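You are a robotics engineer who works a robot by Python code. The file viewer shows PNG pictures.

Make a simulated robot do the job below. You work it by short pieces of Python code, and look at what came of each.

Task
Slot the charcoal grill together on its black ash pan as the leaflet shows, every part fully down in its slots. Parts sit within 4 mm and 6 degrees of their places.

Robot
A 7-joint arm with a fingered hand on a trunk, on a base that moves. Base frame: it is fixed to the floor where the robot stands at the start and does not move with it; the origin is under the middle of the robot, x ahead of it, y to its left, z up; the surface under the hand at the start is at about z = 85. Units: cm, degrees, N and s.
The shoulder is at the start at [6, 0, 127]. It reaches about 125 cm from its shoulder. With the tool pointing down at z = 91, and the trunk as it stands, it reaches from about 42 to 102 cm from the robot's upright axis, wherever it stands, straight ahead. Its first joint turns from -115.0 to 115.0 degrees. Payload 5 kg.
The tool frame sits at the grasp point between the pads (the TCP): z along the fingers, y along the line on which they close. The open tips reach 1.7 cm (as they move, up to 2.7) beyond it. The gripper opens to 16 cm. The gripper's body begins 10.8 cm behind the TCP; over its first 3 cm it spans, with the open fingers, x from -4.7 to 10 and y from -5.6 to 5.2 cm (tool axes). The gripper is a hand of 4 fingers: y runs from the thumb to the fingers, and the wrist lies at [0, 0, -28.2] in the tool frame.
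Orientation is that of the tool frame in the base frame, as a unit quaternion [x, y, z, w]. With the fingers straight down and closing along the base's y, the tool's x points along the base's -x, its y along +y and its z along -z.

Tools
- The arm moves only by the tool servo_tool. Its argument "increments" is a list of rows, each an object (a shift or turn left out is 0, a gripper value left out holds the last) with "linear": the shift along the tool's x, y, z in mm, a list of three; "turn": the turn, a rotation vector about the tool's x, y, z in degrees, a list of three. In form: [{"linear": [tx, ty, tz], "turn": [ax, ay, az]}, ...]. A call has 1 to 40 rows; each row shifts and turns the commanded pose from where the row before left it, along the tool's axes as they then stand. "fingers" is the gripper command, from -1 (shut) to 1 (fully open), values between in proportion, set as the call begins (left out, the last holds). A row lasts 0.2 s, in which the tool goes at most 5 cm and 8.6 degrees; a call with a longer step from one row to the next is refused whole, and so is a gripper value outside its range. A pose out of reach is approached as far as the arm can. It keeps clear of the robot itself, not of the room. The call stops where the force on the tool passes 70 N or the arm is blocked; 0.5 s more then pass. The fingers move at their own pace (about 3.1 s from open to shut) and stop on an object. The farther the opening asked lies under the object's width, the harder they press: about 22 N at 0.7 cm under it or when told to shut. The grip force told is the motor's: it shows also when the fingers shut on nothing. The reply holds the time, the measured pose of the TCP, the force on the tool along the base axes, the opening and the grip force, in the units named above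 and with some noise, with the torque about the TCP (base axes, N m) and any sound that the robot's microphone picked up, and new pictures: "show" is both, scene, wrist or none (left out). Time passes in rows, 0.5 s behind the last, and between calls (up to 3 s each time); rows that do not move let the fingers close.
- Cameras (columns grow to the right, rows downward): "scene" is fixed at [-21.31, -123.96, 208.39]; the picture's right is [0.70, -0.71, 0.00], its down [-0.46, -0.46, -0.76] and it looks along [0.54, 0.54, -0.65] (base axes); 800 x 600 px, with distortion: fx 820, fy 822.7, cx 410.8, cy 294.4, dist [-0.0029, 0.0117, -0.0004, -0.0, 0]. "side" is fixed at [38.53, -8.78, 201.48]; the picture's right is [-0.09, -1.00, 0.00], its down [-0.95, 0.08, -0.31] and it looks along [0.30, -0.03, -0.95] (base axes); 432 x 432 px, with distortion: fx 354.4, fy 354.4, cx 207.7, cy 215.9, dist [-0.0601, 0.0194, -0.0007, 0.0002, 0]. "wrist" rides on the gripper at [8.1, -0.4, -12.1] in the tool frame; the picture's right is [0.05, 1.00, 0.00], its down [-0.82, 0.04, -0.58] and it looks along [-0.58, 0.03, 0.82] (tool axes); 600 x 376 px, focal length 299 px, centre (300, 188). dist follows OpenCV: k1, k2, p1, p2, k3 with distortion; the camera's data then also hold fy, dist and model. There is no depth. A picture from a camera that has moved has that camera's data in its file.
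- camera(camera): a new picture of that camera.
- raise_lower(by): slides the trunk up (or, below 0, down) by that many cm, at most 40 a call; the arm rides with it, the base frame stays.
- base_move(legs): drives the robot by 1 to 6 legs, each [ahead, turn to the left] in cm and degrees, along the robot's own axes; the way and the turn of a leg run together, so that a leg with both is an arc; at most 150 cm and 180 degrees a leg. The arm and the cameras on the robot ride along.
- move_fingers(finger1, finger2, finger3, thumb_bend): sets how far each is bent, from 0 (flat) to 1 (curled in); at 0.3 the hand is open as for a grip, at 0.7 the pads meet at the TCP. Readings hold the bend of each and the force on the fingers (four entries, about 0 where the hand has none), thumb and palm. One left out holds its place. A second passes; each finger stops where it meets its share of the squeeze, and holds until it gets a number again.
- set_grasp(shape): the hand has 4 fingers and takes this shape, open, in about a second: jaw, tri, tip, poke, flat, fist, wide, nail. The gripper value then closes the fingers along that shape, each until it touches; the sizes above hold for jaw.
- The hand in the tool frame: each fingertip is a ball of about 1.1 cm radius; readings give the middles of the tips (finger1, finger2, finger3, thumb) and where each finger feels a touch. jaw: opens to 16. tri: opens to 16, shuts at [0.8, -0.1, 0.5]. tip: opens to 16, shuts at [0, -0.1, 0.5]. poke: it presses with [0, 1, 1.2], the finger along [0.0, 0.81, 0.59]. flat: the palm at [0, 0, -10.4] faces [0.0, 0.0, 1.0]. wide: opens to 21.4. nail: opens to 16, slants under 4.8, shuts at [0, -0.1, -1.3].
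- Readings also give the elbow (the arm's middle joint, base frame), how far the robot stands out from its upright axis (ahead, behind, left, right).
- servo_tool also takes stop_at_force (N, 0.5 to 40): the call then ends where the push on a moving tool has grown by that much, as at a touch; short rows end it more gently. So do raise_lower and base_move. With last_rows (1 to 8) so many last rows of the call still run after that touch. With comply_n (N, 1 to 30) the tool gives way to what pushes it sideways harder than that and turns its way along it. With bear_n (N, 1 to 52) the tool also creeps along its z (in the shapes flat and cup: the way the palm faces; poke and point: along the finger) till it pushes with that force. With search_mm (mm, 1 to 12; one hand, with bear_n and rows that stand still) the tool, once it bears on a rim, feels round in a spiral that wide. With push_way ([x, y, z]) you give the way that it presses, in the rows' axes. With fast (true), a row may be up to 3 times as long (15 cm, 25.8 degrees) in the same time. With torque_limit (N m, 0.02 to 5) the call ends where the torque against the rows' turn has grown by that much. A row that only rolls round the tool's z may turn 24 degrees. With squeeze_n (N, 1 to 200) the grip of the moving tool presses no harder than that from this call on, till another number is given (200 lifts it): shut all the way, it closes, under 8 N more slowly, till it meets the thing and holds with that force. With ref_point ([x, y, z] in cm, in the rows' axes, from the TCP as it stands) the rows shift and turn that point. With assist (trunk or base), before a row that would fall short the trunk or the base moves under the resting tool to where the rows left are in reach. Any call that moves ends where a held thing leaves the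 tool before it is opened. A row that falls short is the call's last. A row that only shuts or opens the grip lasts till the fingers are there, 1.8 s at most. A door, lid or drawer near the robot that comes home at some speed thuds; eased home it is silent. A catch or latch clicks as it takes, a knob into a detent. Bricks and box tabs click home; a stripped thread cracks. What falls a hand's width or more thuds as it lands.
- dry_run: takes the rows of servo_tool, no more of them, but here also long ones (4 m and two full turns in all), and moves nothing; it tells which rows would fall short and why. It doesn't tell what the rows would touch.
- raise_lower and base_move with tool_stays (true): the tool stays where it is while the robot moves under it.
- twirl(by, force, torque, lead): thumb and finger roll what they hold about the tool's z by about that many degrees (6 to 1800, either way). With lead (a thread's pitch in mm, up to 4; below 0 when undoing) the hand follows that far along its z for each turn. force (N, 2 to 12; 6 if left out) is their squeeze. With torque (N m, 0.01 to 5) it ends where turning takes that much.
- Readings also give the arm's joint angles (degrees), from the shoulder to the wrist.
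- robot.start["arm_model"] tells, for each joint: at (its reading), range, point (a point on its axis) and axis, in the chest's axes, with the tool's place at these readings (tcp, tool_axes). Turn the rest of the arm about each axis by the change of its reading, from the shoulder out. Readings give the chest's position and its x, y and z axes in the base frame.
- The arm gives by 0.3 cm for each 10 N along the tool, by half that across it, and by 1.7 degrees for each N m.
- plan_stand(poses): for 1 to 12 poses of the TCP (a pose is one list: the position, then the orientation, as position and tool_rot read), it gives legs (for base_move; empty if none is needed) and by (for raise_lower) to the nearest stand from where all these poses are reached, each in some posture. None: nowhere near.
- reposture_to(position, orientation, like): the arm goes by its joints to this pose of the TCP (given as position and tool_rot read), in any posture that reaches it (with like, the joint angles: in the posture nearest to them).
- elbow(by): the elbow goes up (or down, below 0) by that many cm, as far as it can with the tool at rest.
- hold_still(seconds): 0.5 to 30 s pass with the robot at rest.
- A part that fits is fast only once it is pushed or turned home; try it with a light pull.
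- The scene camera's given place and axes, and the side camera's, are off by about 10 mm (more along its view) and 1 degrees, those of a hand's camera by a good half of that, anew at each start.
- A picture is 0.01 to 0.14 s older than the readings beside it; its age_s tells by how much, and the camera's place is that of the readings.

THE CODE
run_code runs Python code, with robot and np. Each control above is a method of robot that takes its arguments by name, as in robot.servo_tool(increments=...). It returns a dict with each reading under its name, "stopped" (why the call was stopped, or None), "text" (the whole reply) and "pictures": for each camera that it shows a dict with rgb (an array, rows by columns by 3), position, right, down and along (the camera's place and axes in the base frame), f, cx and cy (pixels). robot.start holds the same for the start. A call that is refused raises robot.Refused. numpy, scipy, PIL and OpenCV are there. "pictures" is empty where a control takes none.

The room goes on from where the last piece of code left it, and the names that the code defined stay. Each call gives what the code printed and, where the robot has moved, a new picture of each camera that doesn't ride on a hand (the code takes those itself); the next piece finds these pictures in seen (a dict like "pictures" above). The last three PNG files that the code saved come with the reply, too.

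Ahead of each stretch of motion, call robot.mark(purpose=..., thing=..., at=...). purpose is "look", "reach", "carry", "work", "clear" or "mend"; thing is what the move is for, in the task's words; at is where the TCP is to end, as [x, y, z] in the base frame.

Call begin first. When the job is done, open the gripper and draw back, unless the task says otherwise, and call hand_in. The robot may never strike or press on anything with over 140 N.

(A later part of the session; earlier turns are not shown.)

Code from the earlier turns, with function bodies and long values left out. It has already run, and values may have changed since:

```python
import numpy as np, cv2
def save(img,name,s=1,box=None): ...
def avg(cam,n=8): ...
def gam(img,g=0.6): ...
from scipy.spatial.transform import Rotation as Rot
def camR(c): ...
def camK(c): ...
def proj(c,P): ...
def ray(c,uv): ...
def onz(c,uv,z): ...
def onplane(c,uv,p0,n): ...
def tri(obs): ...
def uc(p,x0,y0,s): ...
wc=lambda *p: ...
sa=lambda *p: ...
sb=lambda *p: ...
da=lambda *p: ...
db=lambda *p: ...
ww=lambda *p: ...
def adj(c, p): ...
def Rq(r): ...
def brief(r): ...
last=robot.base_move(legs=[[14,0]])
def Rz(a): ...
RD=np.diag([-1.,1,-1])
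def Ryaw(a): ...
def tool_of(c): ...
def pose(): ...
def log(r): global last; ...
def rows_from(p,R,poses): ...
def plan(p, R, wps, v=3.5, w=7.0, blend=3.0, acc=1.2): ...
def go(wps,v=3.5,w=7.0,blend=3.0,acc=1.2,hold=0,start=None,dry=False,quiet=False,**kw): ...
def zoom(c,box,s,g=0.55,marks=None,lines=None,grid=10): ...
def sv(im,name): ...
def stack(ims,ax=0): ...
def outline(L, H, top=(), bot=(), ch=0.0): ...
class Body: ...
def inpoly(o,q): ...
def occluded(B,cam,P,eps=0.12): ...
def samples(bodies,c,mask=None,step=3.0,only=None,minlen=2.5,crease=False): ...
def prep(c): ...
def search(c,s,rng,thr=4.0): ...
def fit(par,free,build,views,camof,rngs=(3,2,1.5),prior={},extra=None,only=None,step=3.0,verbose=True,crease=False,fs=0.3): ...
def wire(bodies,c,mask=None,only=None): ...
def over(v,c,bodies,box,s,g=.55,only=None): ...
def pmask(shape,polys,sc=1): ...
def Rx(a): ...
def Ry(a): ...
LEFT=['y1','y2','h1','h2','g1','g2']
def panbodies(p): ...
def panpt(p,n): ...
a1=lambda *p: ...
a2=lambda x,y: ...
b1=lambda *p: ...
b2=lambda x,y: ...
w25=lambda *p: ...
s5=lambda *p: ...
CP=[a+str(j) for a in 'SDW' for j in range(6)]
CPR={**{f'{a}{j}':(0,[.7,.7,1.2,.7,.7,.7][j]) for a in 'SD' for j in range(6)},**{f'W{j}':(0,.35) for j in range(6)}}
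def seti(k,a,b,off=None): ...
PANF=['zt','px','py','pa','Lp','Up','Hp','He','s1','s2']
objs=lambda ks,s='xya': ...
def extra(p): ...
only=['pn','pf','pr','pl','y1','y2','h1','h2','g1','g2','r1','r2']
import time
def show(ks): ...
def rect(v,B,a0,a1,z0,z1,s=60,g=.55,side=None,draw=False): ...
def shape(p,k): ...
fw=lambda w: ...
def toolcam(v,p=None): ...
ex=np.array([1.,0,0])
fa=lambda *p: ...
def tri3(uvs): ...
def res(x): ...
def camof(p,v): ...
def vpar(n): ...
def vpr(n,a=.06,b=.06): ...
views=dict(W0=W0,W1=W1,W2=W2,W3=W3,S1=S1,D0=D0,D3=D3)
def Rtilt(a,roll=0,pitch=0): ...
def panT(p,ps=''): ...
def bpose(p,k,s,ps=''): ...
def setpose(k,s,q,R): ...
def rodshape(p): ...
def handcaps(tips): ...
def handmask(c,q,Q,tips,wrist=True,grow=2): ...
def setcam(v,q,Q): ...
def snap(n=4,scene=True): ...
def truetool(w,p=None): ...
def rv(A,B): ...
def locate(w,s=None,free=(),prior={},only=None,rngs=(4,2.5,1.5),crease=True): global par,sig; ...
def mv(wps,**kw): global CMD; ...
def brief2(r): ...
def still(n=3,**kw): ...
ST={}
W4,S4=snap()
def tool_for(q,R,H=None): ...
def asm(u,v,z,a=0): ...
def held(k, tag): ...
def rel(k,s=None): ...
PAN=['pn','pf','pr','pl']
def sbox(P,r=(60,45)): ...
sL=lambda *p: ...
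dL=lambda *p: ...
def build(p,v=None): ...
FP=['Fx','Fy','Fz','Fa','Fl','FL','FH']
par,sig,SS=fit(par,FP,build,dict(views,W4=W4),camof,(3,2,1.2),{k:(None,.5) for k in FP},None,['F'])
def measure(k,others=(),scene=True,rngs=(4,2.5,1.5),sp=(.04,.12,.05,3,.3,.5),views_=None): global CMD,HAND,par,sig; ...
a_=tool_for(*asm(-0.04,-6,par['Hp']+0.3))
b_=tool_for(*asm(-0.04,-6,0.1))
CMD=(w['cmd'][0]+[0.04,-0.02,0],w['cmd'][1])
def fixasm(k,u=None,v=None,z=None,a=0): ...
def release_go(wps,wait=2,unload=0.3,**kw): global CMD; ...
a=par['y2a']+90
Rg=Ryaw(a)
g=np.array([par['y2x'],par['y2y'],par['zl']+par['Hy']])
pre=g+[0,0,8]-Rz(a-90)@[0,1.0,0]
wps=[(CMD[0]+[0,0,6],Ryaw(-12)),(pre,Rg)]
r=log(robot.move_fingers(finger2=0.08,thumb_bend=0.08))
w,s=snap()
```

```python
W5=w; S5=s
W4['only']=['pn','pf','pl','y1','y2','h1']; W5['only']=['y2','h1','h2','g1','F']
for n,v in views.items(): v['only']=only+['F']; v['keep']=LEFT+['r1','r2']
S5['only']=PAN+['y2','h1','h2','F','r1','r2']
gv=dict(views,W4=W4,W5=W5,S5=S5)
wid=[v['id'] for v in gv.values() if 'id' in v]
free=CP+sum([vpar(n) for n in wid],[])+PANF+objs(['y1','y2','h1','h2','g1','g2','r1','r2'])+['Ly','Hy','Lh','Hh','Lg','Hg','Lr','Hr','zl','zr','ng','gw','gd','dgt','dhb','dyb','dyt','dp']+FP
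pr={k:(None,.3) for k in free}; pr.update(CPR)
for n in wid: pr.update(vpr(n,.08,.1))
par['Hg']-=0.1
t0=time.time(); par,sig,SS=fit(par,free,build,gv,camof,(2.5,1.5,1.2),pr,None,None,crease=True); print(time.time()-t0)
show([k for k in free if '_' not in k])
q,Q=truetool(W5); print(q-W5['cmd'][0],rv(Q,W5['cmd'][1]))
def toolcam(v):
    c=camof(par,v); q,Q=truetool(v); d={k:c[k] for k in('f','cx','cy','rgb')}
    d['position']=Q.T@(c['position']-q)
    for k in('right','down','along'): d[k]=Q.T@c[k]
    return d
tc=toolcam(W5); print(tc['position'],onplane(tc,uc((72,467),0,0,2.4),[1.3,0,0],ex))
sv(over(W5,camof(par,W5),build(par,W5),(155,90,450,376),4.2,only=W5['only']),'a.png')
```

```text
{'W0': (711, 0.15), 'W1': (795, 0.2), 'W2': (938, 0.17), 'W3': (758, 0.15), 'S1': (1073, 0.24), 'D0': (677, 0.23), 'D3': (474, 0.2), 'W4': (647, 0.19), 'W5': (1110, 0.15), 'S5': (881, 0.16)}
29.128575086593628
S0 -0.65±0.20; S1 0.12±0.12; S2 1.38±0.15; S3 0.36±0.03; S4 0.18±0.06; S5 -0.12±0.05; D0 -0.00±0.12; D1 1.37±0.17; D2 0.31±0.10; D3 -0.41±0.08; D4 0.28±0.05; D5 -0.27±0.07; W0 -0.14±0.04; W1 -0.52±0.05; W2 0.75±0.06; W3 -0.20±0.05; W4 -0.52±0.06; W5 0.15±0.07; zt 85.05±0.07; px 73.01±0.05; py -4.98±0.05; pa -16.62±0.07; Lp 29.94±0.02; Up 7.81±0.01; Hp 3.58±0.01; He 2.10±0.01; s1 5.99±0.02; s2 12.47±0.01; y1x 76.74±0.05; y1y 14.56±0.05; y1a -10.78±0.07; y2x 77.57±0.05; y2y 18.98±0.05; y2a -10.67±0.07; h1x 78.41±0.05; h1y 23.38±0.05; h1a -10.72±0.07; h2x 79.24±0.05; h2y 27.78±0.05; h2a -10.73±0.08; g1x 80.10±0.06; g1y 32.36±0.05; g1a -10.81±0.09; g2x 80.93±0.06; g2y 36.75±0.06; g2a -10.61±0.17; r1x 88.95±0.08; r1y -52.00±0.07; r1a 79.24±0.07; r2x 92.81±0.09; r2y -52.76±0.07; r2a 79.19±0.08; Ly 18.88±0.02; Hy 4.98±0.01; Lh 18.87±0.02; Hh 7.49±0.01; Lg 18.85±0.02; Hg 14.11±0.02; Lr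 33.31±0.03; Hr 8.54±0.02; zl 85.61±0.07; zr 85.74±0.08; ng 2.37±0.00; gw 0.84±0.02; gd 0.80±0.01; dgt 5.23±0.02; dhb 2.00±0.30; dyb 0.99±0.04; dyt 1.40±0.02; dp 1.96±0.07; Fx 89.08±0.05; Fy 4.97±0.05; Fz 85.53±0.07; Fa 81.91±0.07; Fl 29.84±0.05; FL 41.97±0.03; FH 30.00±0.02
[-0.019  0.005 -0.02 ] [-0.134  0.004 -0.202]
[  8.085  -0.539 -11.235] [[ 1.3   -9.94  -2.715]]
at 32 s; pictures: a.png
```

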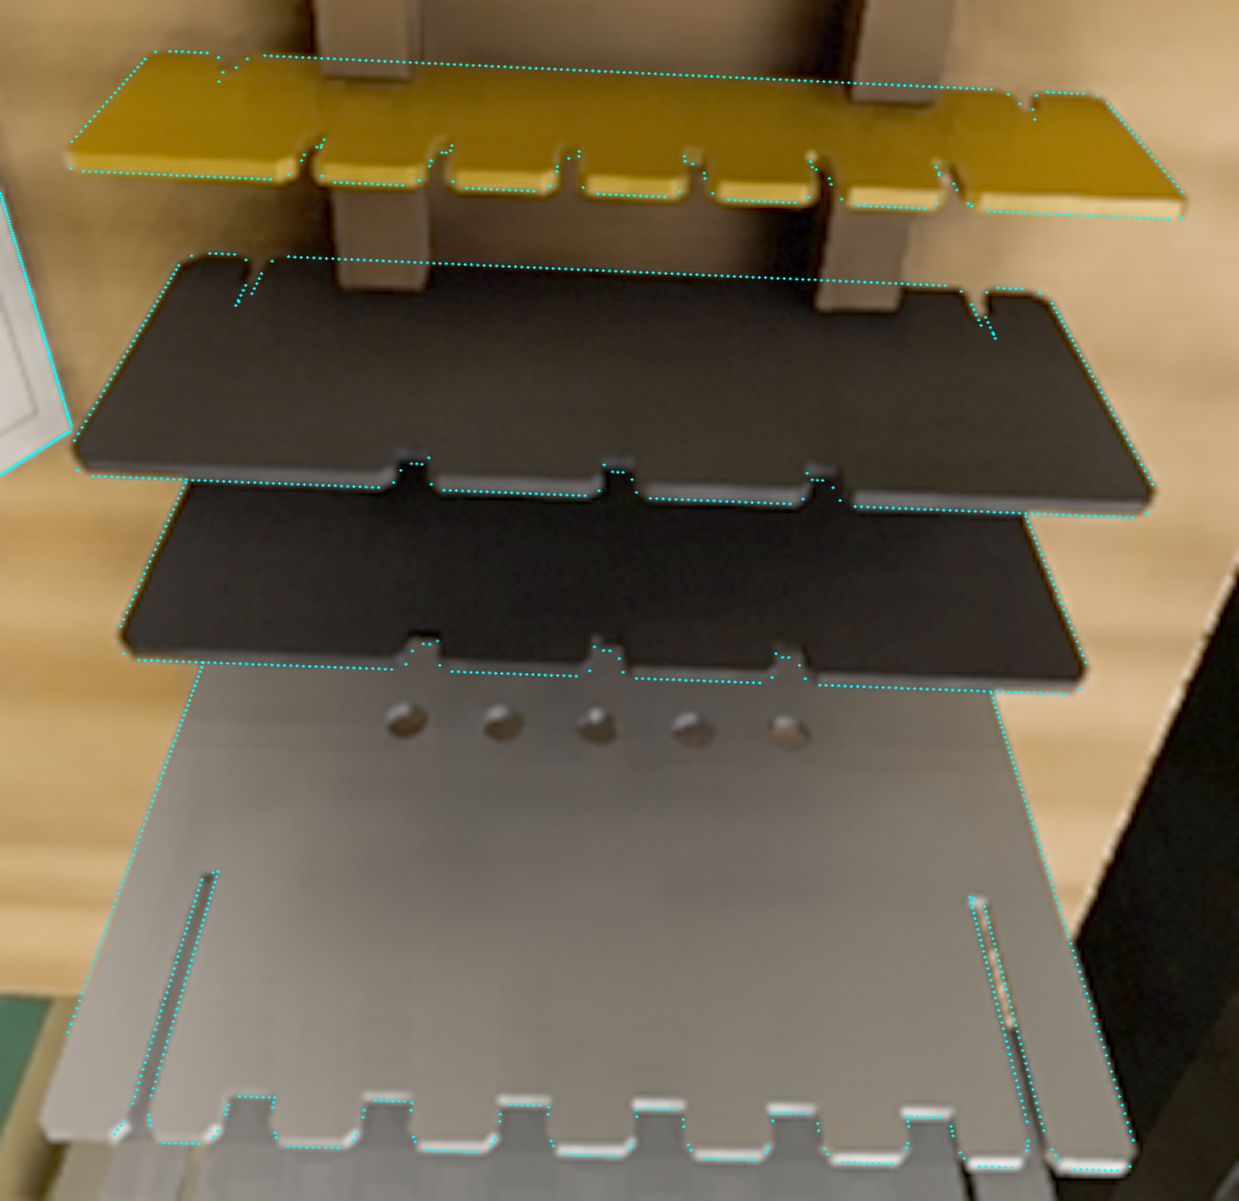

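```python
CMD=(W5['cmd'][0]+[-.02,0,-.02],Rot.from_rotvec(np.radians([-.1,0,-.15])).as_matrix()@W5['cmd'][1])
a=par['y2a']+90; Rg=Ryaw(a); g=np.array([par['y2x'],par['y2y'],par['zl']+par['Hy']])
tg=g-Rg@[0,0.3,-1.0]
r=mv([(tg+[0,0,2.5],Rg)],v=2,acc=.8)
r=mv([(tg,Rg)],v=.5,acc=.4,stop_at_force=3)
if not r['stopped']:
    r=log(robot.move_fingers(finger2=0.3,thumb_bend=0.3)); brief2(r); print(r['bend'])
w,s=snap()
q,Q=locate(w,None,only=['h1','h2','F'],rngs=(4,2.5,1.5))
sv(over(w,camof(par,w),build(par,w),(0,0,600,376),2.4,only=['y2','h1']),'a.png')
sv(zoom(s,(225,160,345,270),8),'b.png')
```

```text
t 33.3 pos [77.78, 18.99, 92.02] cmd [77.869 18.92  92.09 ] F [0.0, -0.4, -0.6] M [0.01, 0.04, 0.0] w 22.05 gf 0.1 ff [0.0, 0.1, 0.0, 0.0, 0.0, 0.0] tips [[12.33, -1.44], [11.87, -0.92], [12.41, -1.47], [-10.9, -0.6]] j7 -114.0 
t 34.9 pos [77.77, 18.91, 89.5] cmd [77.869 18.92  89.59 ] F [0.3, 1.1, -0.7] M [-0.01, 0.0, -0.03] w 22.05 gf 0.1 ff [0.0, 0.0, 0.1, 0.0, 0.0, 0.0] tips [[12.33, -1.44], [11.87, -0.92], [12.41, -1.47], [-10.9, -0.6]] j7 -112.6 
t 36.2 pos [77.81, 18.85, 90.05] cmd [77.869 18.92  89.59 ] F [1.3, -0.02, 5.66] M [-0.01, -0.13, -0.03] w 20.84 gf 12.0 ff [0.1, 10.8, 0.0, 0.0, 13.3, 0.0] tips [[12.33, -1.44], [11.52, -0.68], [12.41, -1.47], [-9.63, 0.24]] j7 -112.4 
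    touch: [-, [-0.01, 10.72, -0.52], -, [0.06, -8.37, -0.17]]
[0.02, 0.11, 0.02, 0.22]
{'w': (313, 0.3)}
tool [77.988 18.79  89.865] | -cmd [ 0.119 -0.13   0.275] [ 1.902 -1.056  0.054] | -read [ 0.178 -0.06  -0.185] | -cam [ 0.005 -0.256 -0.101] sig [0.022 0.009 0.008 0.032 0.03  0.052]
at 36 s; pictures: scene, side, a.png, b.png
```

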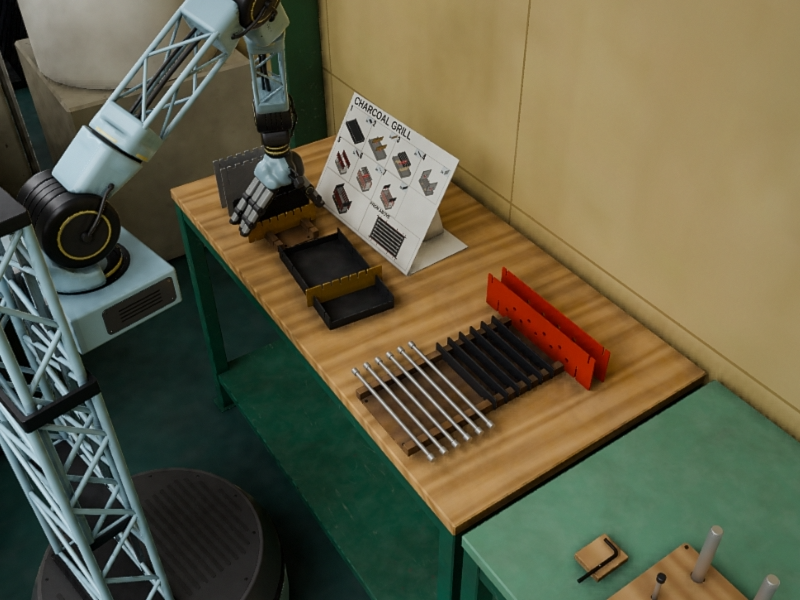

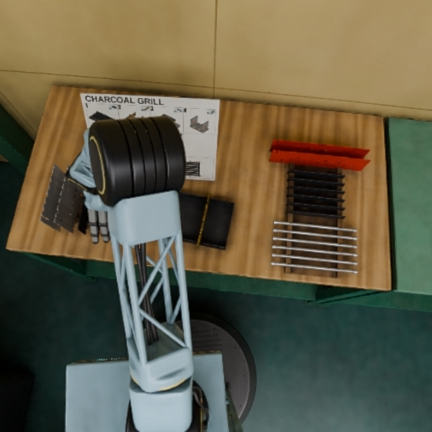

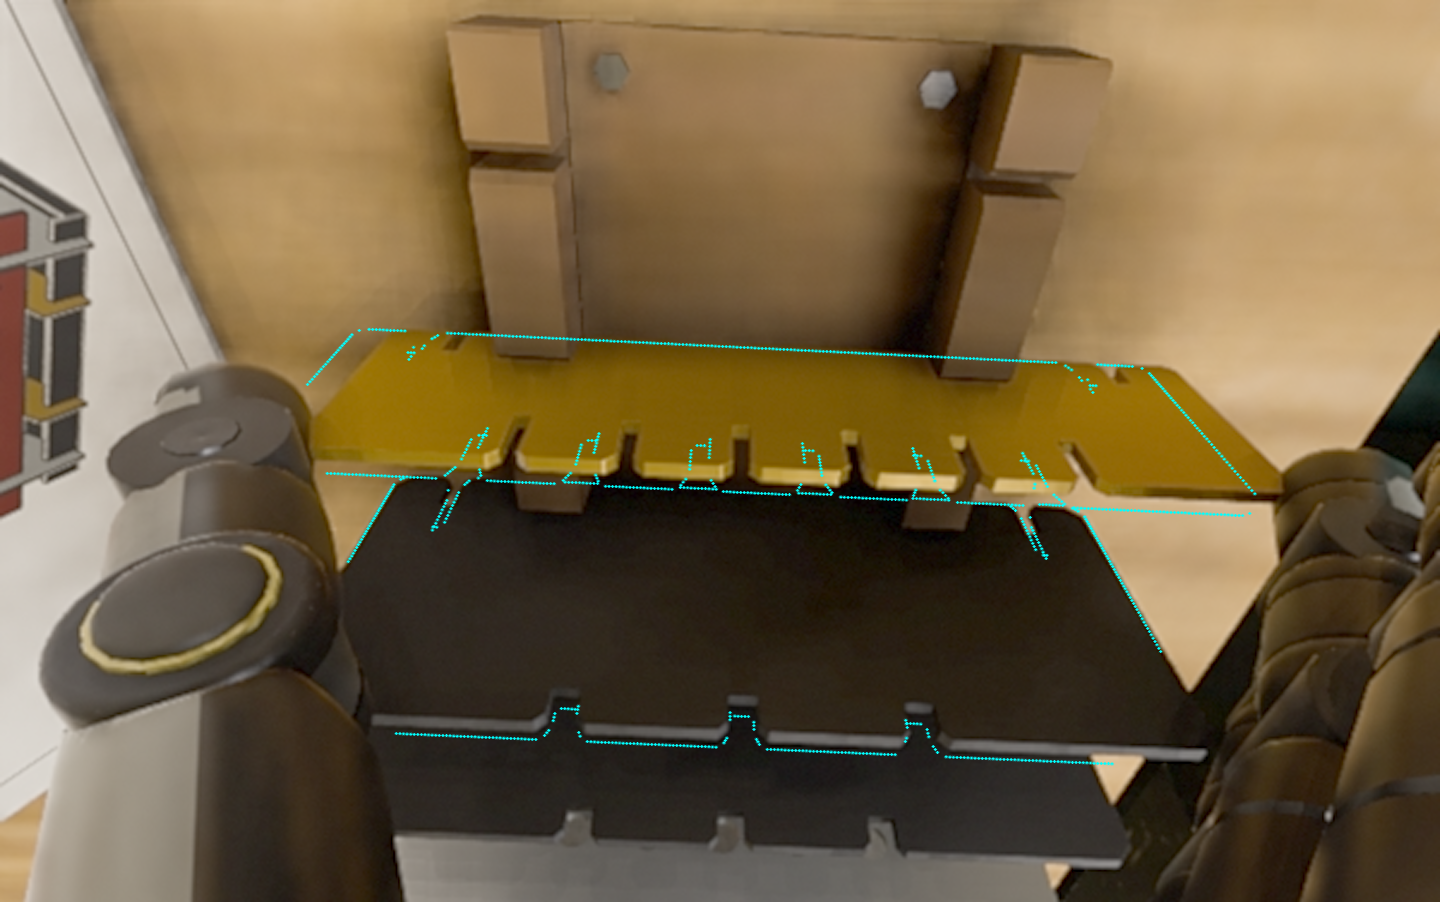

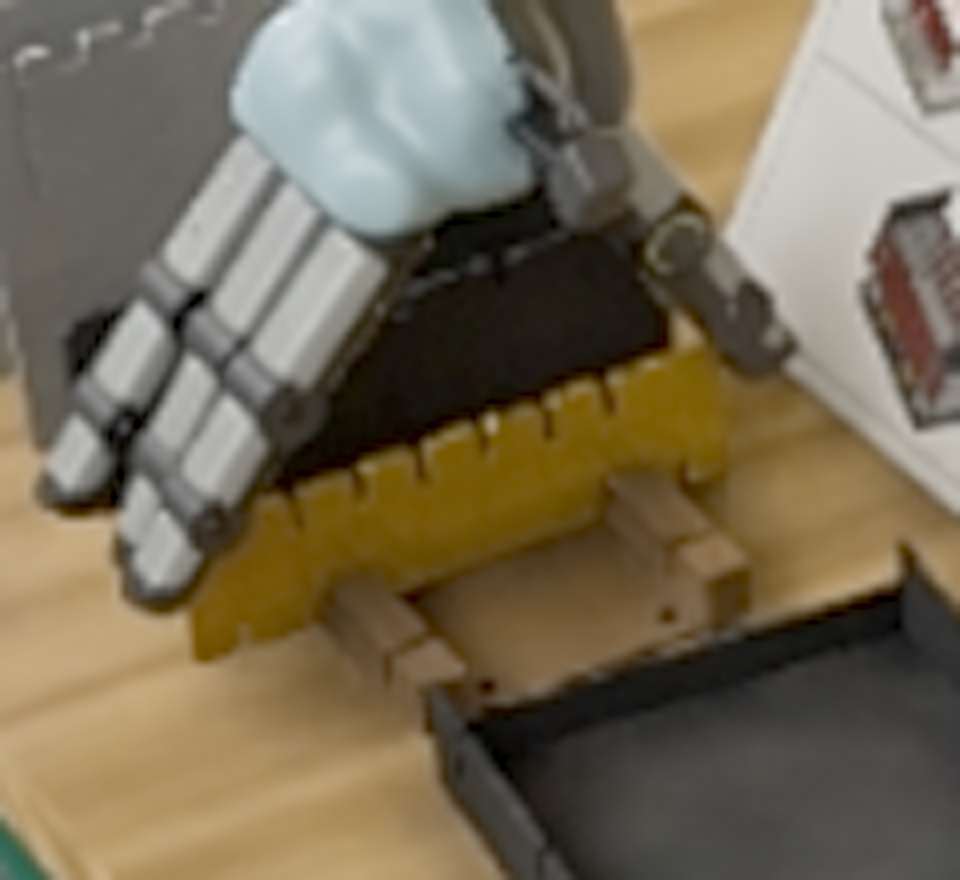

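```python
robot.mark(purpose='carry',thing='second yellow bearer',at=list(map(float,asm(0.9,6,5.0)[0])))
r=mv([(CMD[0]+[0,0,2.6],CMD[1])],v=.6,acc=.3,hold=2)
HAND=(np.array([0,1.17,-0.45+par['Hy']]),Rg.T@Rz(par['y2a']))
fr=held('y2','T'); w,s=snap()
q,Q=locate(w,None,fr,{n:(None,sg) for n,sg in zip(fr,(.3,.3,.3,1,3,2))},['y2','h1','h2','F'],rngs=(7,4,2.5,1.5))
b,R=bpose(par,'y2','T'); HAND=(Q.T@(b-q),Q.T@R); print(HAND[0],[round(par[n],2) for n in fr])
sv(over(w,camof(par,w),build(par,w),(0,0,600,376),2.4,only=['y2','h1']),'a.png')
```

```text
t 38.1 pos [77.75, 18.93, 92.19] cmd [77.801 19.028 92.201] F [-0.26, 0.66, -0.41] M [0.02, -0.03, -0.01] w 17.51 gf 0.8 ff [0.0, 0.8, 0.0, 0.0, 1.6, 0.0] tips [[12.33, -1.44], [9.2, 0.56], [12.41, -1.47], [-6.07, 1.52]] j7 -114.0 STOP stopped in row 8: the held thing left the tool; the commanded pose is now the measured one
    touch: [-, [-0.02, 9.15, 1.67], -, [0.02, -5.07, 1.81]]
{'w': (398, 0.13)}
tool [77.839 18.995 92.235] | -cmd [ 0.038 -0.033  0.033] [-0.032  0.023  0.05 ] | -read [0.089 0.065 0.045] | -cam [-0.014 -0.131  0.022] sig [0.026 0.009 0.01  0.034 0.039 0.055]
[-0.061  1.15   4.823] [76.74, 19.28, 87.41, -12.25, 1.35, -1.83]
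at 38 s; pictures: scene, side, a.png
```

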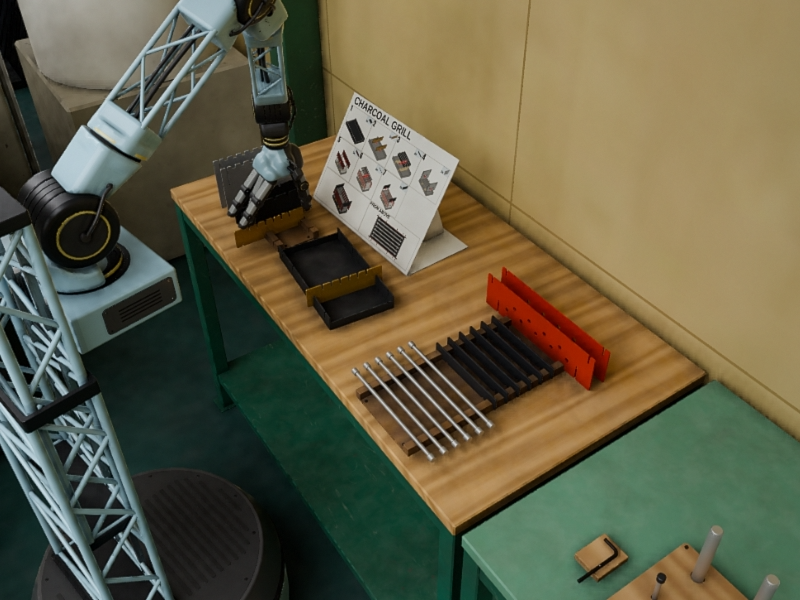

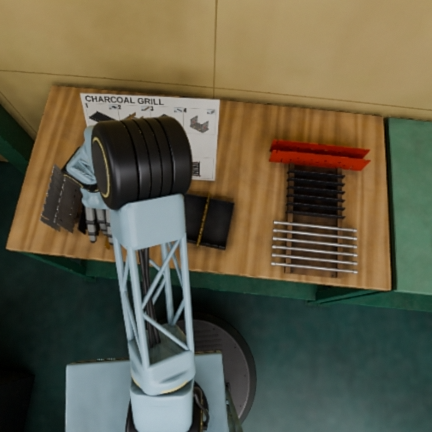

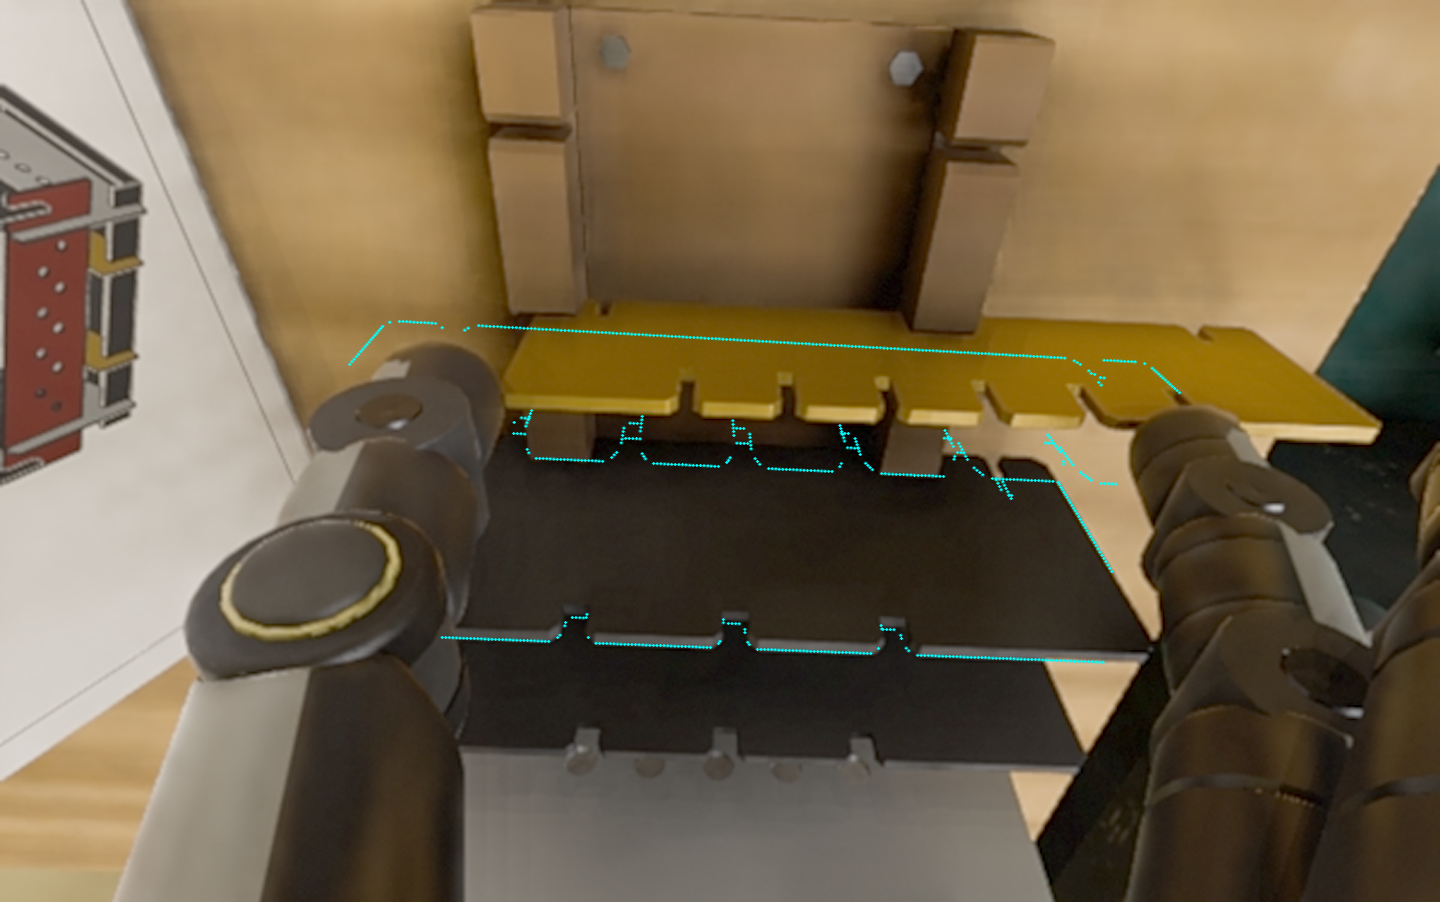

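```python
print(last['text'])
r=log(robot.hold_still(seconds=1)); brief2(r); print(r['bend'])
ST['y2']='B'; fr=setpose('y2','B',np.array([par['y2x'],par['y2y'],par['zl']])+Rz(par['y2a'])@[-4.2,0,0],Rz(par['y2a']))
w,s=snap()
q,Q=locate(w,s,fr,{n:(None,sg) for n,sg in zip(fr,(.3,.3,.05,.3,2,.3))},['y2','h1','h2','F'],rngs=(7,4,2.5,1.5))
print([round(par[n],2) for n in fr],Rz(-par['y2a'])@(bpose(par,'y2','B')[0]-bpose(par,'y2','')[0]))
sv(over(w,camof(par,w),build(par,w),(0,0,600,376),2.2,only=['y2','h1']),'a.png')
sv(zoom(s,(215,160,335,270),8),'b.png')
```

```text
time_s: 38.1
position: [77.75, 18.93, 92.19]
tool_rot: [-0.638, 0.77, -0.001, 0.003]
force: [1.8, -0.4, 1.8]
mean force: [-0.26, 0.66, -0.41]
moment: [0.02, -0.03, -0.01]
gripper_width: 17.51
gripper_force: 0.8
shape: fingers
bend: [0.02, 0.29, 0.02, 0.3]
finger forces: [0.0, 0.8, 0.0, 0.0, 1.6, 0.0]
fingertips: [[3.02, 12.33, -1.44], [0.0, 9.2, 0.56], [-3.08, 12.41, -1.47], [-0.02, -6.07, 1.52]]
touch: [-, [-0.02, 9.15, 1.67], -, [0.02, -5.07, 1.81]]
joint angles: [5.7, 47.9, 30.2, 112.0, -44.5, 32.0, -114.0]
elbow: [59.66, -1.85, 157.5]
joints allow a turn about the tool's z of: [360.0, -70.0]
trunk travel left (down, up): [-62.5, 36.5]
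robot x, y, heading: [13.92, 0.15, -0.2]
stands out: [71.4, 31.0, 35.0, 35.0]
chest position: [14.16, -0.03, 126.99]
chest axes: [[1.0, 0.0, -0.0001], [0.0, 1.0, -0.0001], [0.0001, 0.0001, 1.0]]
stopped in row 8: the held thing left the tool; the commanded pose is now the measured one
t 39.1 pos [77.77, 18.92, 92.23] cmd [77.801 19.028 92.201] F [1.8, -0.58, 3.54] M [-0.02, 0.09, 0.01] w 15.94 gf 1.7 ff [0.0, 1.4, 0.0, 0.0, 2.0, 0.1] tips [[12.33, -1.44], [8.86, 0.83], [12.41, -1.47], [-4.48, 1.7]] j7 -114.2 
    touch: [-, [0.01, 8.91, 1.68], -, [-0.02, -3.25, 1.81]]
[0.02, 0.31, 0.02, 0.3]
{'w': (587, 0.17), 's': (293, 0.09)}
tool [77.856 18.983 92.285] | -cmd [ 0.055 -0.045  0.083] [-0.023  0.12  -0.022] | -read [0.086 0.063 0.055] | -cam [-0.018 -0.14   0.029] sig [0.025 0.009 0.01  0.033 0.038 0.053]
[73.83, 19.65, 85.7, -10.04, 0.38, 0.29] [-3.807 -0.026  0.094]
at 39 s; pictures: scene, side, a.png, b.png
```

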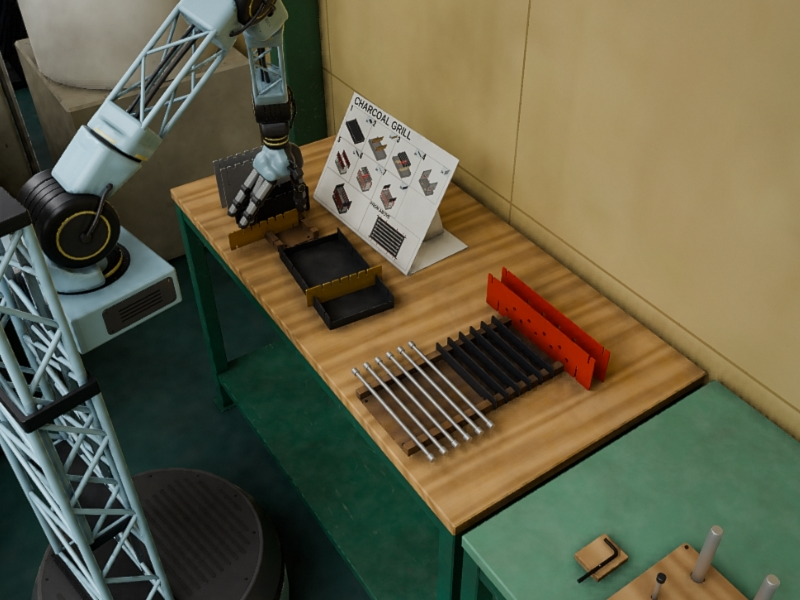

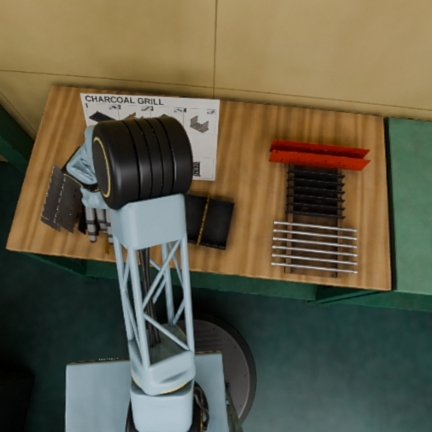

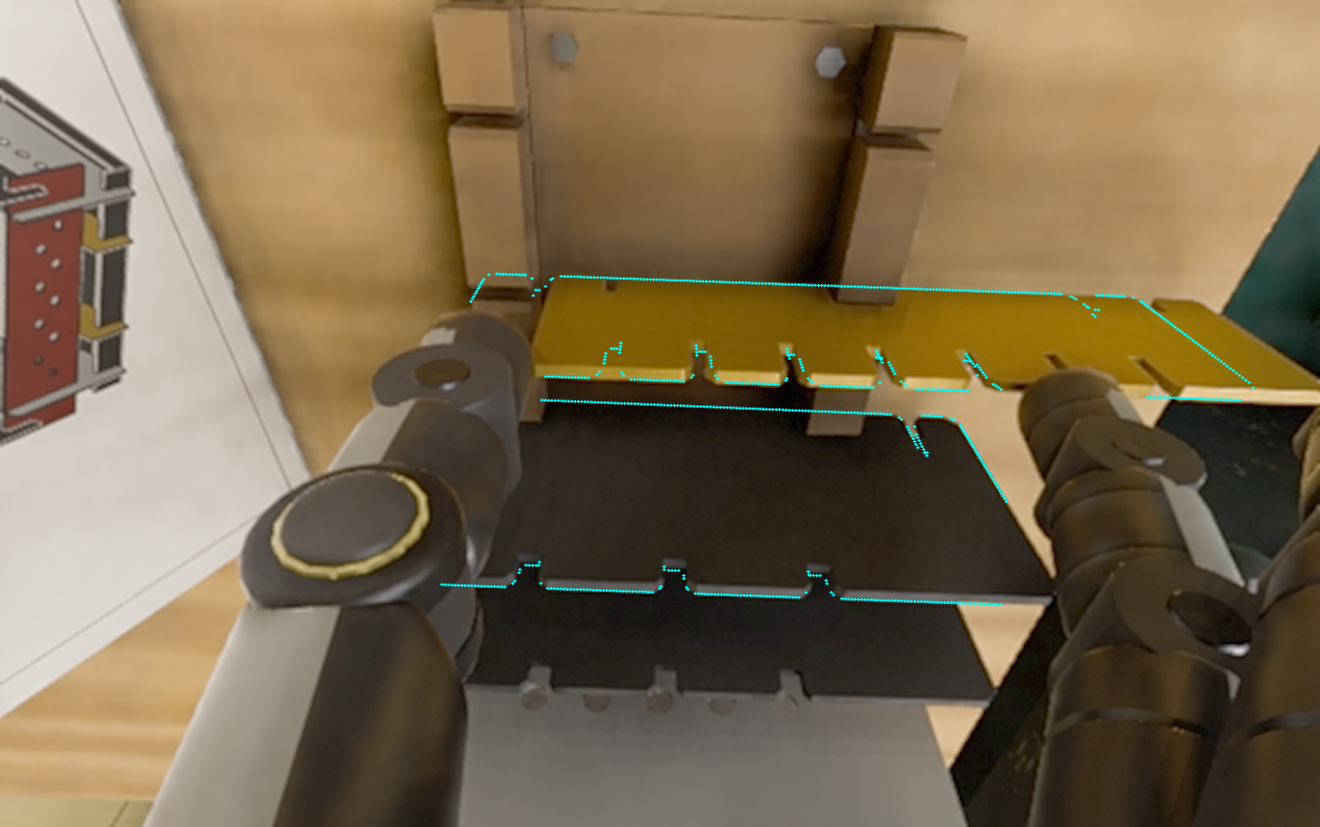

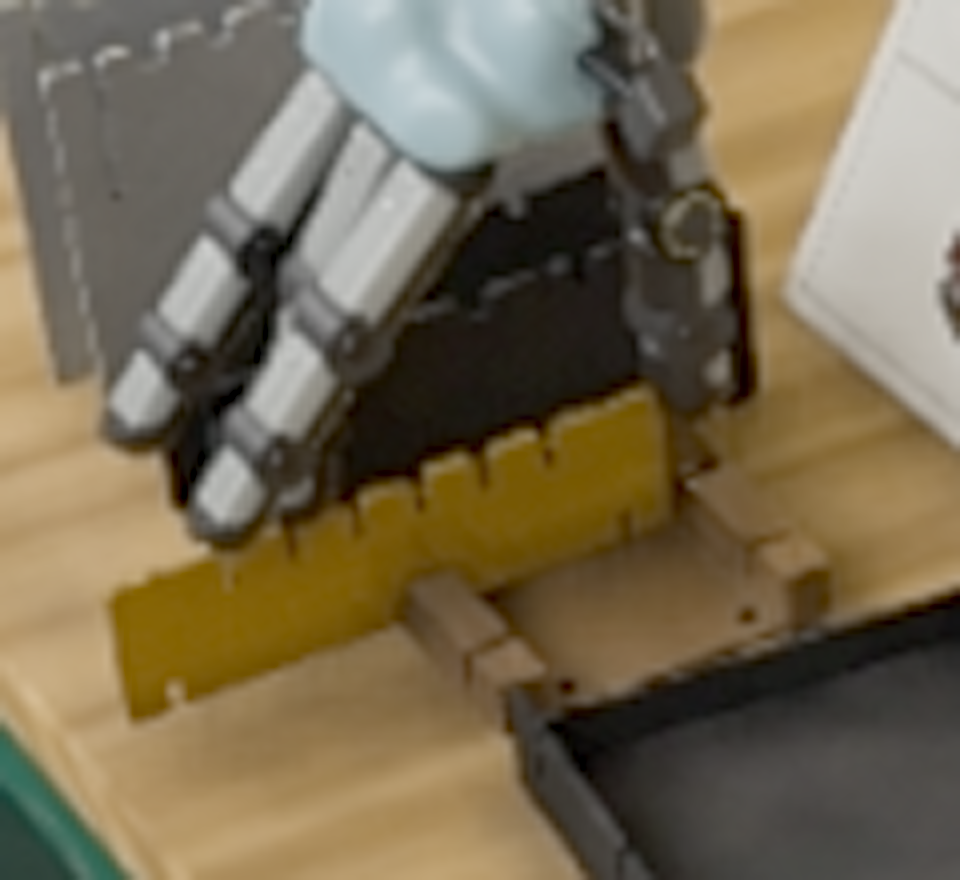

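```python
robot.mark(purpose='mend',thing='second yellow bearer',at=list(map(float,CMD[0]+[0,0,5])))
r=mv([(CMD[0]+[0,0,5],CMD[1])],v=2,acc=1.0,fingers=1)
r=log(robot.set_grasp(shape='jaw')); brief2(r)
fr=setpose('y2','B',np.array([par['y2x'],par['y2y'],par['zl']])+Rz(par['y2a'])@[-5.9,0,0],Rz(par['y2a']))
w,s=snap()
q,Q=locate(w,s,fr,{n:(None,sg) for n,sg in zip(fr,(.3,.3,.1,1,2,2))},['y2','h1','h2','F'],rngs=(7,4,2.5,1.5))
print([round(par[n],2) for n in fr],Rz(-par['y2a'])@(bpose(par,'y2','B')[0]-bpose(par,'y2','')[0]))
sv(over(w,camof(par,w),build(par,w),(0,0,600,376),2.2,only=['y2','h1']),'a.png')
sv(over(s,camof(par,s),build(par,s),(215,180,335,270),8,only=['y2']),'b.png')
tc=toolcam(W4)
for n,uv,x in[('W4 f1 dip',uc((903,262),0,0,2.2),4.13),('pip',uc((1138,390),0,0,2.2),4.3),('th dip',uc((517,408),0,0,2.2),1.3),('th pip',uc((283,530),0,0,2.2),1.6),
  ('shut f1 dip',uc((940,378),100,0,3.2),4.13),('pip',uc((1262,552),100,0,3.2),4.3),('th dip',uc((475,597),100,0,3.2),1.3),('th pip',uc((137,748),100,0,3.2),1.6)]: print(n,onplane(tc,uv,[x,0,0],ex))
print(W4['tips'])
```

```text
t 40.4 pos [77.95, 19.04, 97.19] cmd [77.801 19.028 97.201] F [0.2, 0.2, 0.5] M [0.0, -0.02, 0.01] w 15.99 gf 0.0 ff [0.0, 0.0, 0.1, 0.0, 0.0, 0.1] tips [[12.33, -1.44], [8.95, 0.56], [12.41, -1.47], [-9.02, 0.5]] j7 -116.8 
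t 41.3 pos [77.95, 19.06, 97.16] cmd [77.801 19.028 97.201] F [-0.3, -1.4, -0.6] M [0.02, -0.04, 0.0] w 15.99 gf 0.1 ff [0.0, 0.0, 0.1, 0.0, 0.0, 0.0] tips [[9.19, 0.61], [9.11, 0.77], [9.14, 0.59], [-9.3, 0.38]] j7 -116.8 
{'w': (784, 0.14), 's': (377, 0.1)}
tool [77.901 18.97  97.163] | -cmd [ 0.1   -0.057 -0.038] [-0.09   0.096  0.079] | -read [-0.049 -0.09   0.003] | -cam [ 0.011 -0.117  0.017] sig [0.017 0.012 0.008 0.033 0.028 0.023]
[71.87, 20.0, 85.66, -10.54, 0.16, -4.29] [-5.793 -0.047  0.052]
W4 f1 dip [[ 4.13   3.475 -1.185]]
pip [[ 4.3    4.909 -5.081]]
th dip [[ 1.3   -2.844 -1.66 ]]
th pip [[ 1.6   -5.271 -5.071]]
shut f1 dip [[ 4.13   2.885 -1.157]]
pip [[ 4.3    4.437 -4.895]]
th dip [[ 1.3   -2.319 -1.694]]
th pip [[ 1.6   -5.    -4.759]]
[[ 2.99  1.61  0.68]
 [ 0.03  1.5   0.73]
 [-2.99  1.47  0.7 ]
 [ 0.   -1.74  0.37]]
at 41 s; pictures: scene, side, a.png, b.png
```

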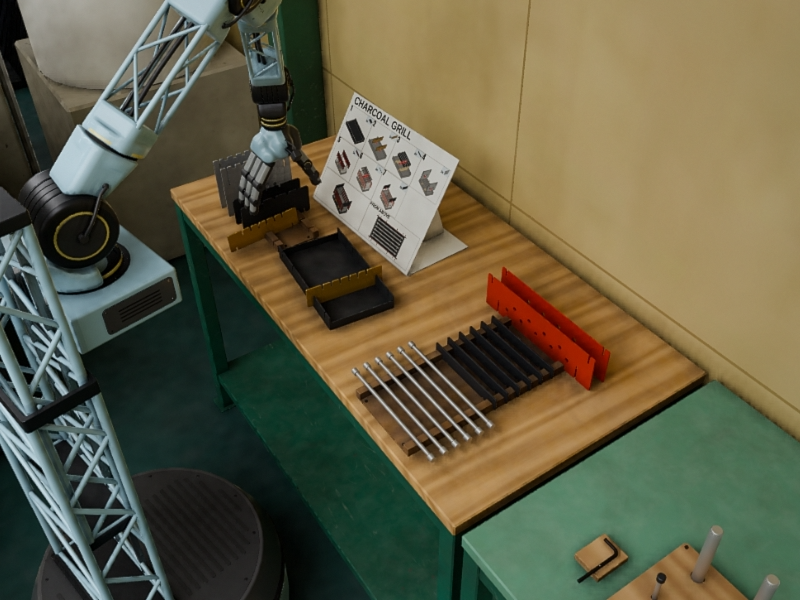

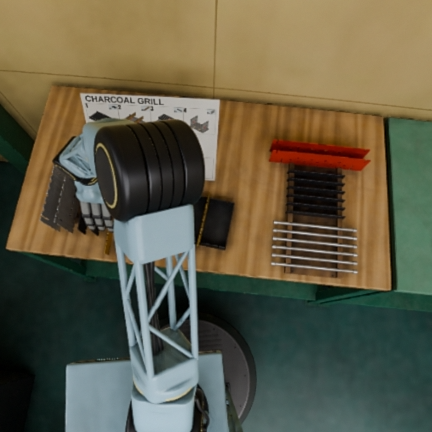

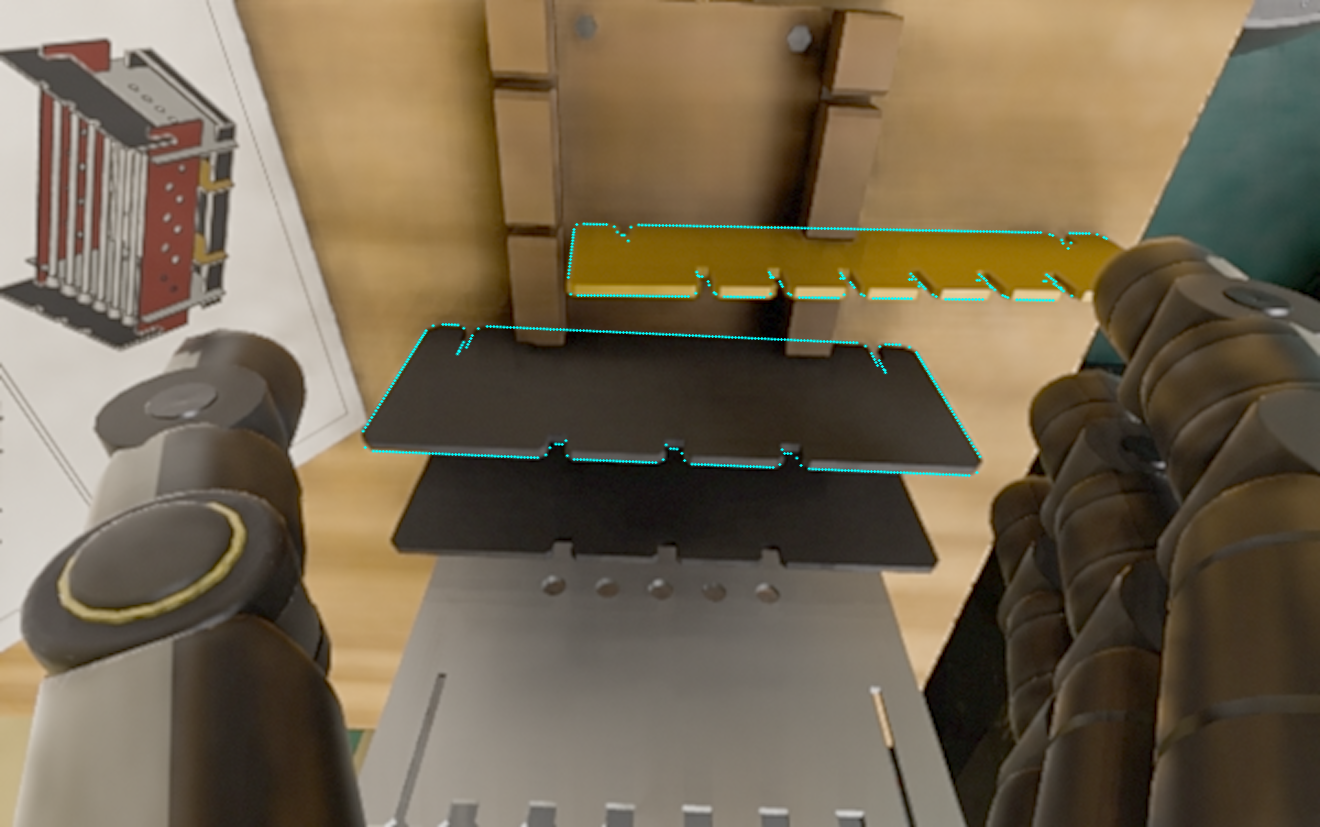

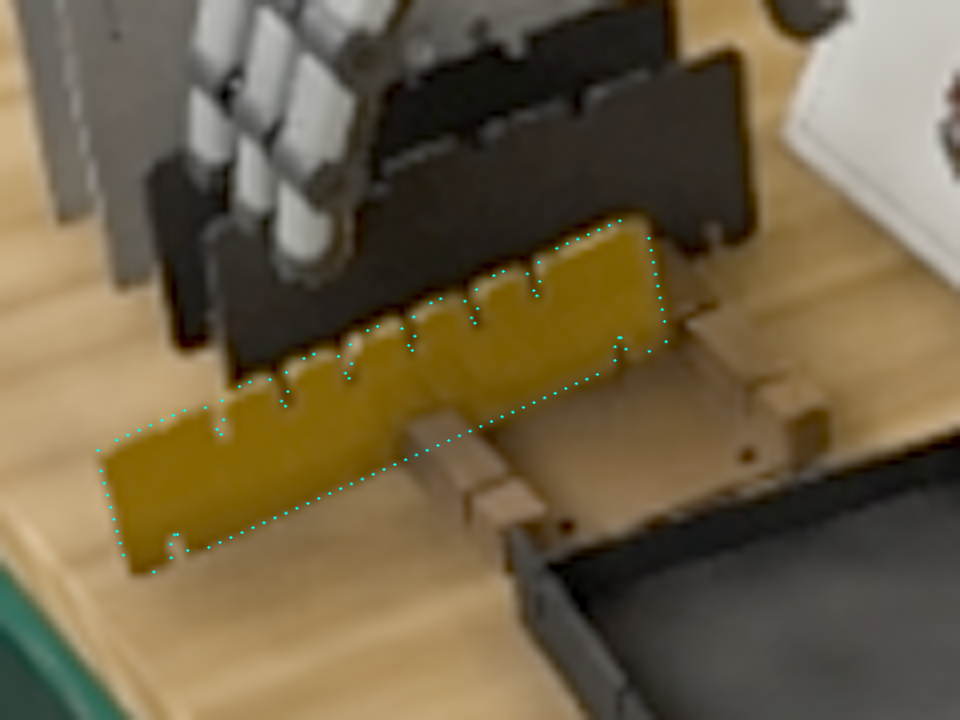

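```python
src4=r'''
def chain(w,yf=None,yt=None):
    yf=1.1+w/2 if yf is None else yf; yt=-1.3-w/2 if yt is None else yt
    F=np.array([[.85,.6,2.89,-1.16,4.44,-4.9],[1.55,.6,3.48,-1.19,4.91,-5.08],[2.3,.6,4.17,-1.19,5.3,-5.25],[9.05,.6,8.43,-1.97,6.7,-5.7]])
    T=np.array([[1.08,.4,2.32,-1.69,5.0,-4.76],[1.74,.4,2.84,-1.66,5.27,-5.07],[2.51,.4,3.53,-1.69,6.0,-5.3],[9.11,.4,8.57,-1.86,6.8,-5.66]])
    f=[np.interp(yf,F[:,0],F[:,i]) for i in range(6)]; t=[np.interp(-yt,T[:,0],T[:,i]) for i in range(6)]
    out={}
    for n,x in(('f1',3),('f2',0),('f3',-3)): out[n]=(np.array([[x,f[0],f[1]],[x,f[2],f[3]],[x,f[4],f[5]],[x,4.3,-9.8]]),[1.1,1.15,1.3,1.35])
    out['th']=(np.array([[0,-t[0],t[1]],[0,-t[2],t[3]],[0,-t[4],t[5]],[0,-4.3,-9.8]]),[1.3,1.3,1.5,1.6])
    return out
def sdist(B,P,rod=False):
    X=(P-B.p)@B.R
    if rod: return np.hypot(np.maximum(np.abs(X[:,0])-par['Lo']/2,0),np.hypot(X[:,1],X[:,2]))-par['do']/2
    lo,hi=B.o.min(0),B.o.max(0); c=np.array([(lo[0]+hi[0])/2,0,(lo[1]+hi[1])/2]); h=np.array([(hi[0]-lo[0])/2,B.t/2,(hi[1]-lo[1])/2])
    d=np.abs(X-c)-h; return np.linalg.norm(np.maximum(d,0),axis=1)+np.minimum(d.max(1),0)
def clear(q,Q,w,names,B=None,**kw):
    B=B or build(par); out={}; s=np.linspace(0,3,61)
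    for n in names:
        best=(9,'')
        for f,(P,r) in chain(w,**kw).items():
            X=q+np.c_[[np.interp(s,range(4),P[:,k]) for k in range(3)]].T@Q.T; d=sdist(B[n],X,n[0]=='o')-np.interp(s,range(4),r)
            if d.min()<best[0]: best=(round(float(d.min()),2),f'{f}@{s[d.argmin()]:.1f}')
        out[n]=best
    return out
def grasp_pose(k,roll,depth,along=0,lat=0,flip=False):
    # fingers on the plate's +y side (or -y with flip); depth = finger balls' middles under the top edge
    q,R=bpose(par,k,ST.get(k,''),ST.get('pan','')); a,p_,l=Rot.from_matrix(R).as_euler('ZYX',degrees=True)
    top=q+R@[along,0,0 if k[0]=='o' else par['H'+k[0]]]; R2=Rz(a)@Ry(p_)@(Rz(180) if flip else np.eye(3))
    Q=R2@RD@Rx(-roll); X=R2.T@Q
    f=X@[0,1.25,.6]; t=X@[0,-1.45,.4]
    off=np.array([0,-((f[1]-1.1)+(t[1]+1.3))/2+lat,-depth-f[2]])
    return top+R2@off,Q
'''
open('lib4.py','w').write(src4); exec(src4)
for roll in(10,13,16,19):
    for d in(.6,.9):
        q,Q=grasp_pose('y2',roll,d); print(roll,d,clear(q,Q,1.0,['y2','h1','h2']))
```

```text
10 0.6 {'y2': (0.34, 'f3@0.0'), 'h1': (-0.17, 'f1@1.4'), 'h2': (4.2, 'f1@1.6')}
10 0.9 {'y2': (0.34, 'f3@0.0'), 'h1': (-0.24, 'f1@1.4'), 'h2': (4.14, 'f1@1.7')}
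13 0.6 {'y2': (0.33, 'f3@0.0'), 'h1': (0.04, 'f1@1.3'), 'h2': (4.46, 'f1@1.5')}
13 0.9 {'y2': (0.33, 'f3@0.0'), 'h1': (-0.01, 'f1@1.4'), 'h2': (4.41, 'f1@1.6')}
16 0.6 {'y2': (0.31, 'f1@0.0'), 'h1': (0.24, 'f1@1.2'), 'h2': (4.69, 'f1@1.4')}
16 0.9 {'y2': (0.31, 'f3@0.0'), 'h1': (0.21, 'f1@1.4'), 'h2': (4.66, 'f1@1.5')}
19 0.6 {'y2': (0.29, 'f3@0.0'), 'h1': (0.44, 'f1@1.2'), 'h2': (4.91, 'f1@1.3')}
19 0.9 {'y2': (0.29, 'f3@0.0'), 'h1': (0.43, 'f2@1.2'), 'h2': (4.9, 'f3@1.2')}
at 41 s; pictures: none, as the robot has not moved
```

```python
src5=r'''
def relocate(names,rngs=(5,2.5,1.5),free=(),prior={},scene=False,gain=1.0):
    global CMD
    w,s=snap(scene=scene); q,Q=locate(w,s,free,prior,names,rngs)
    CMD=(CMD[0]+gain*(q-CMD[0]),Rot.from_rotvec(gain*Rot.from_matrix(Q@CMD[1].T).as_rotvec()).as_matrix()@CMD[1]); return w,s
def ov(w,name='a.png',box=(0,0,600,376),s=2,only=None,g=.55): sv(over(w,camof(par,w),build(par,w),box,s,g,only=only),name)
'''
exec(src5)
CMD=((CMD[0]+q*0+truetool(w)[0])/2,CMD[1])
tg,Rg=grasp_pose('y2',17,0.9)
robot.mark(purpose='mend',thing='second yellow bearer',at=list(map(float,tg)))
r=mv([(tg+[0,0,4.5],Rg)],v=2.5,w=6.5,acc=1.0,fingers=fw(1.0))
w,s=relocate(['y2','h1','h2','F']+PAN)
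ov(w,only=['y2','h1','h2','F']+PAN)
```

```text
t 45.0 pos [71.47, 19.86, 94.43] cmd [71.527 19.898 94.438] F [-0.2, 0.0, 0.0] M [0.01, 0.0, 0.01] w 1.05 gf 0.1 ff [0.0, 0.1, 0.1, 0.0, 0.0, 0.0] tips [[1.57, 0.57], [1.51, 0.61], [1.53, 0.65], [-1.8, 0.44]] j7 -61.6 
{'w': (595, 0.16)}
tool [71.523 19.857 94.442] | -cmd [-0.005 -0.041  0.004] [-0.039 -0.102  0.078] | -read [ 0.053 -0.003  0.012] | -cam [ 0.089 -0.12   0.01 ] sig [0.005 0.009 0.007 0.026 0.018 0.009]
at 45 s; pictures: scene, side, a.png
```

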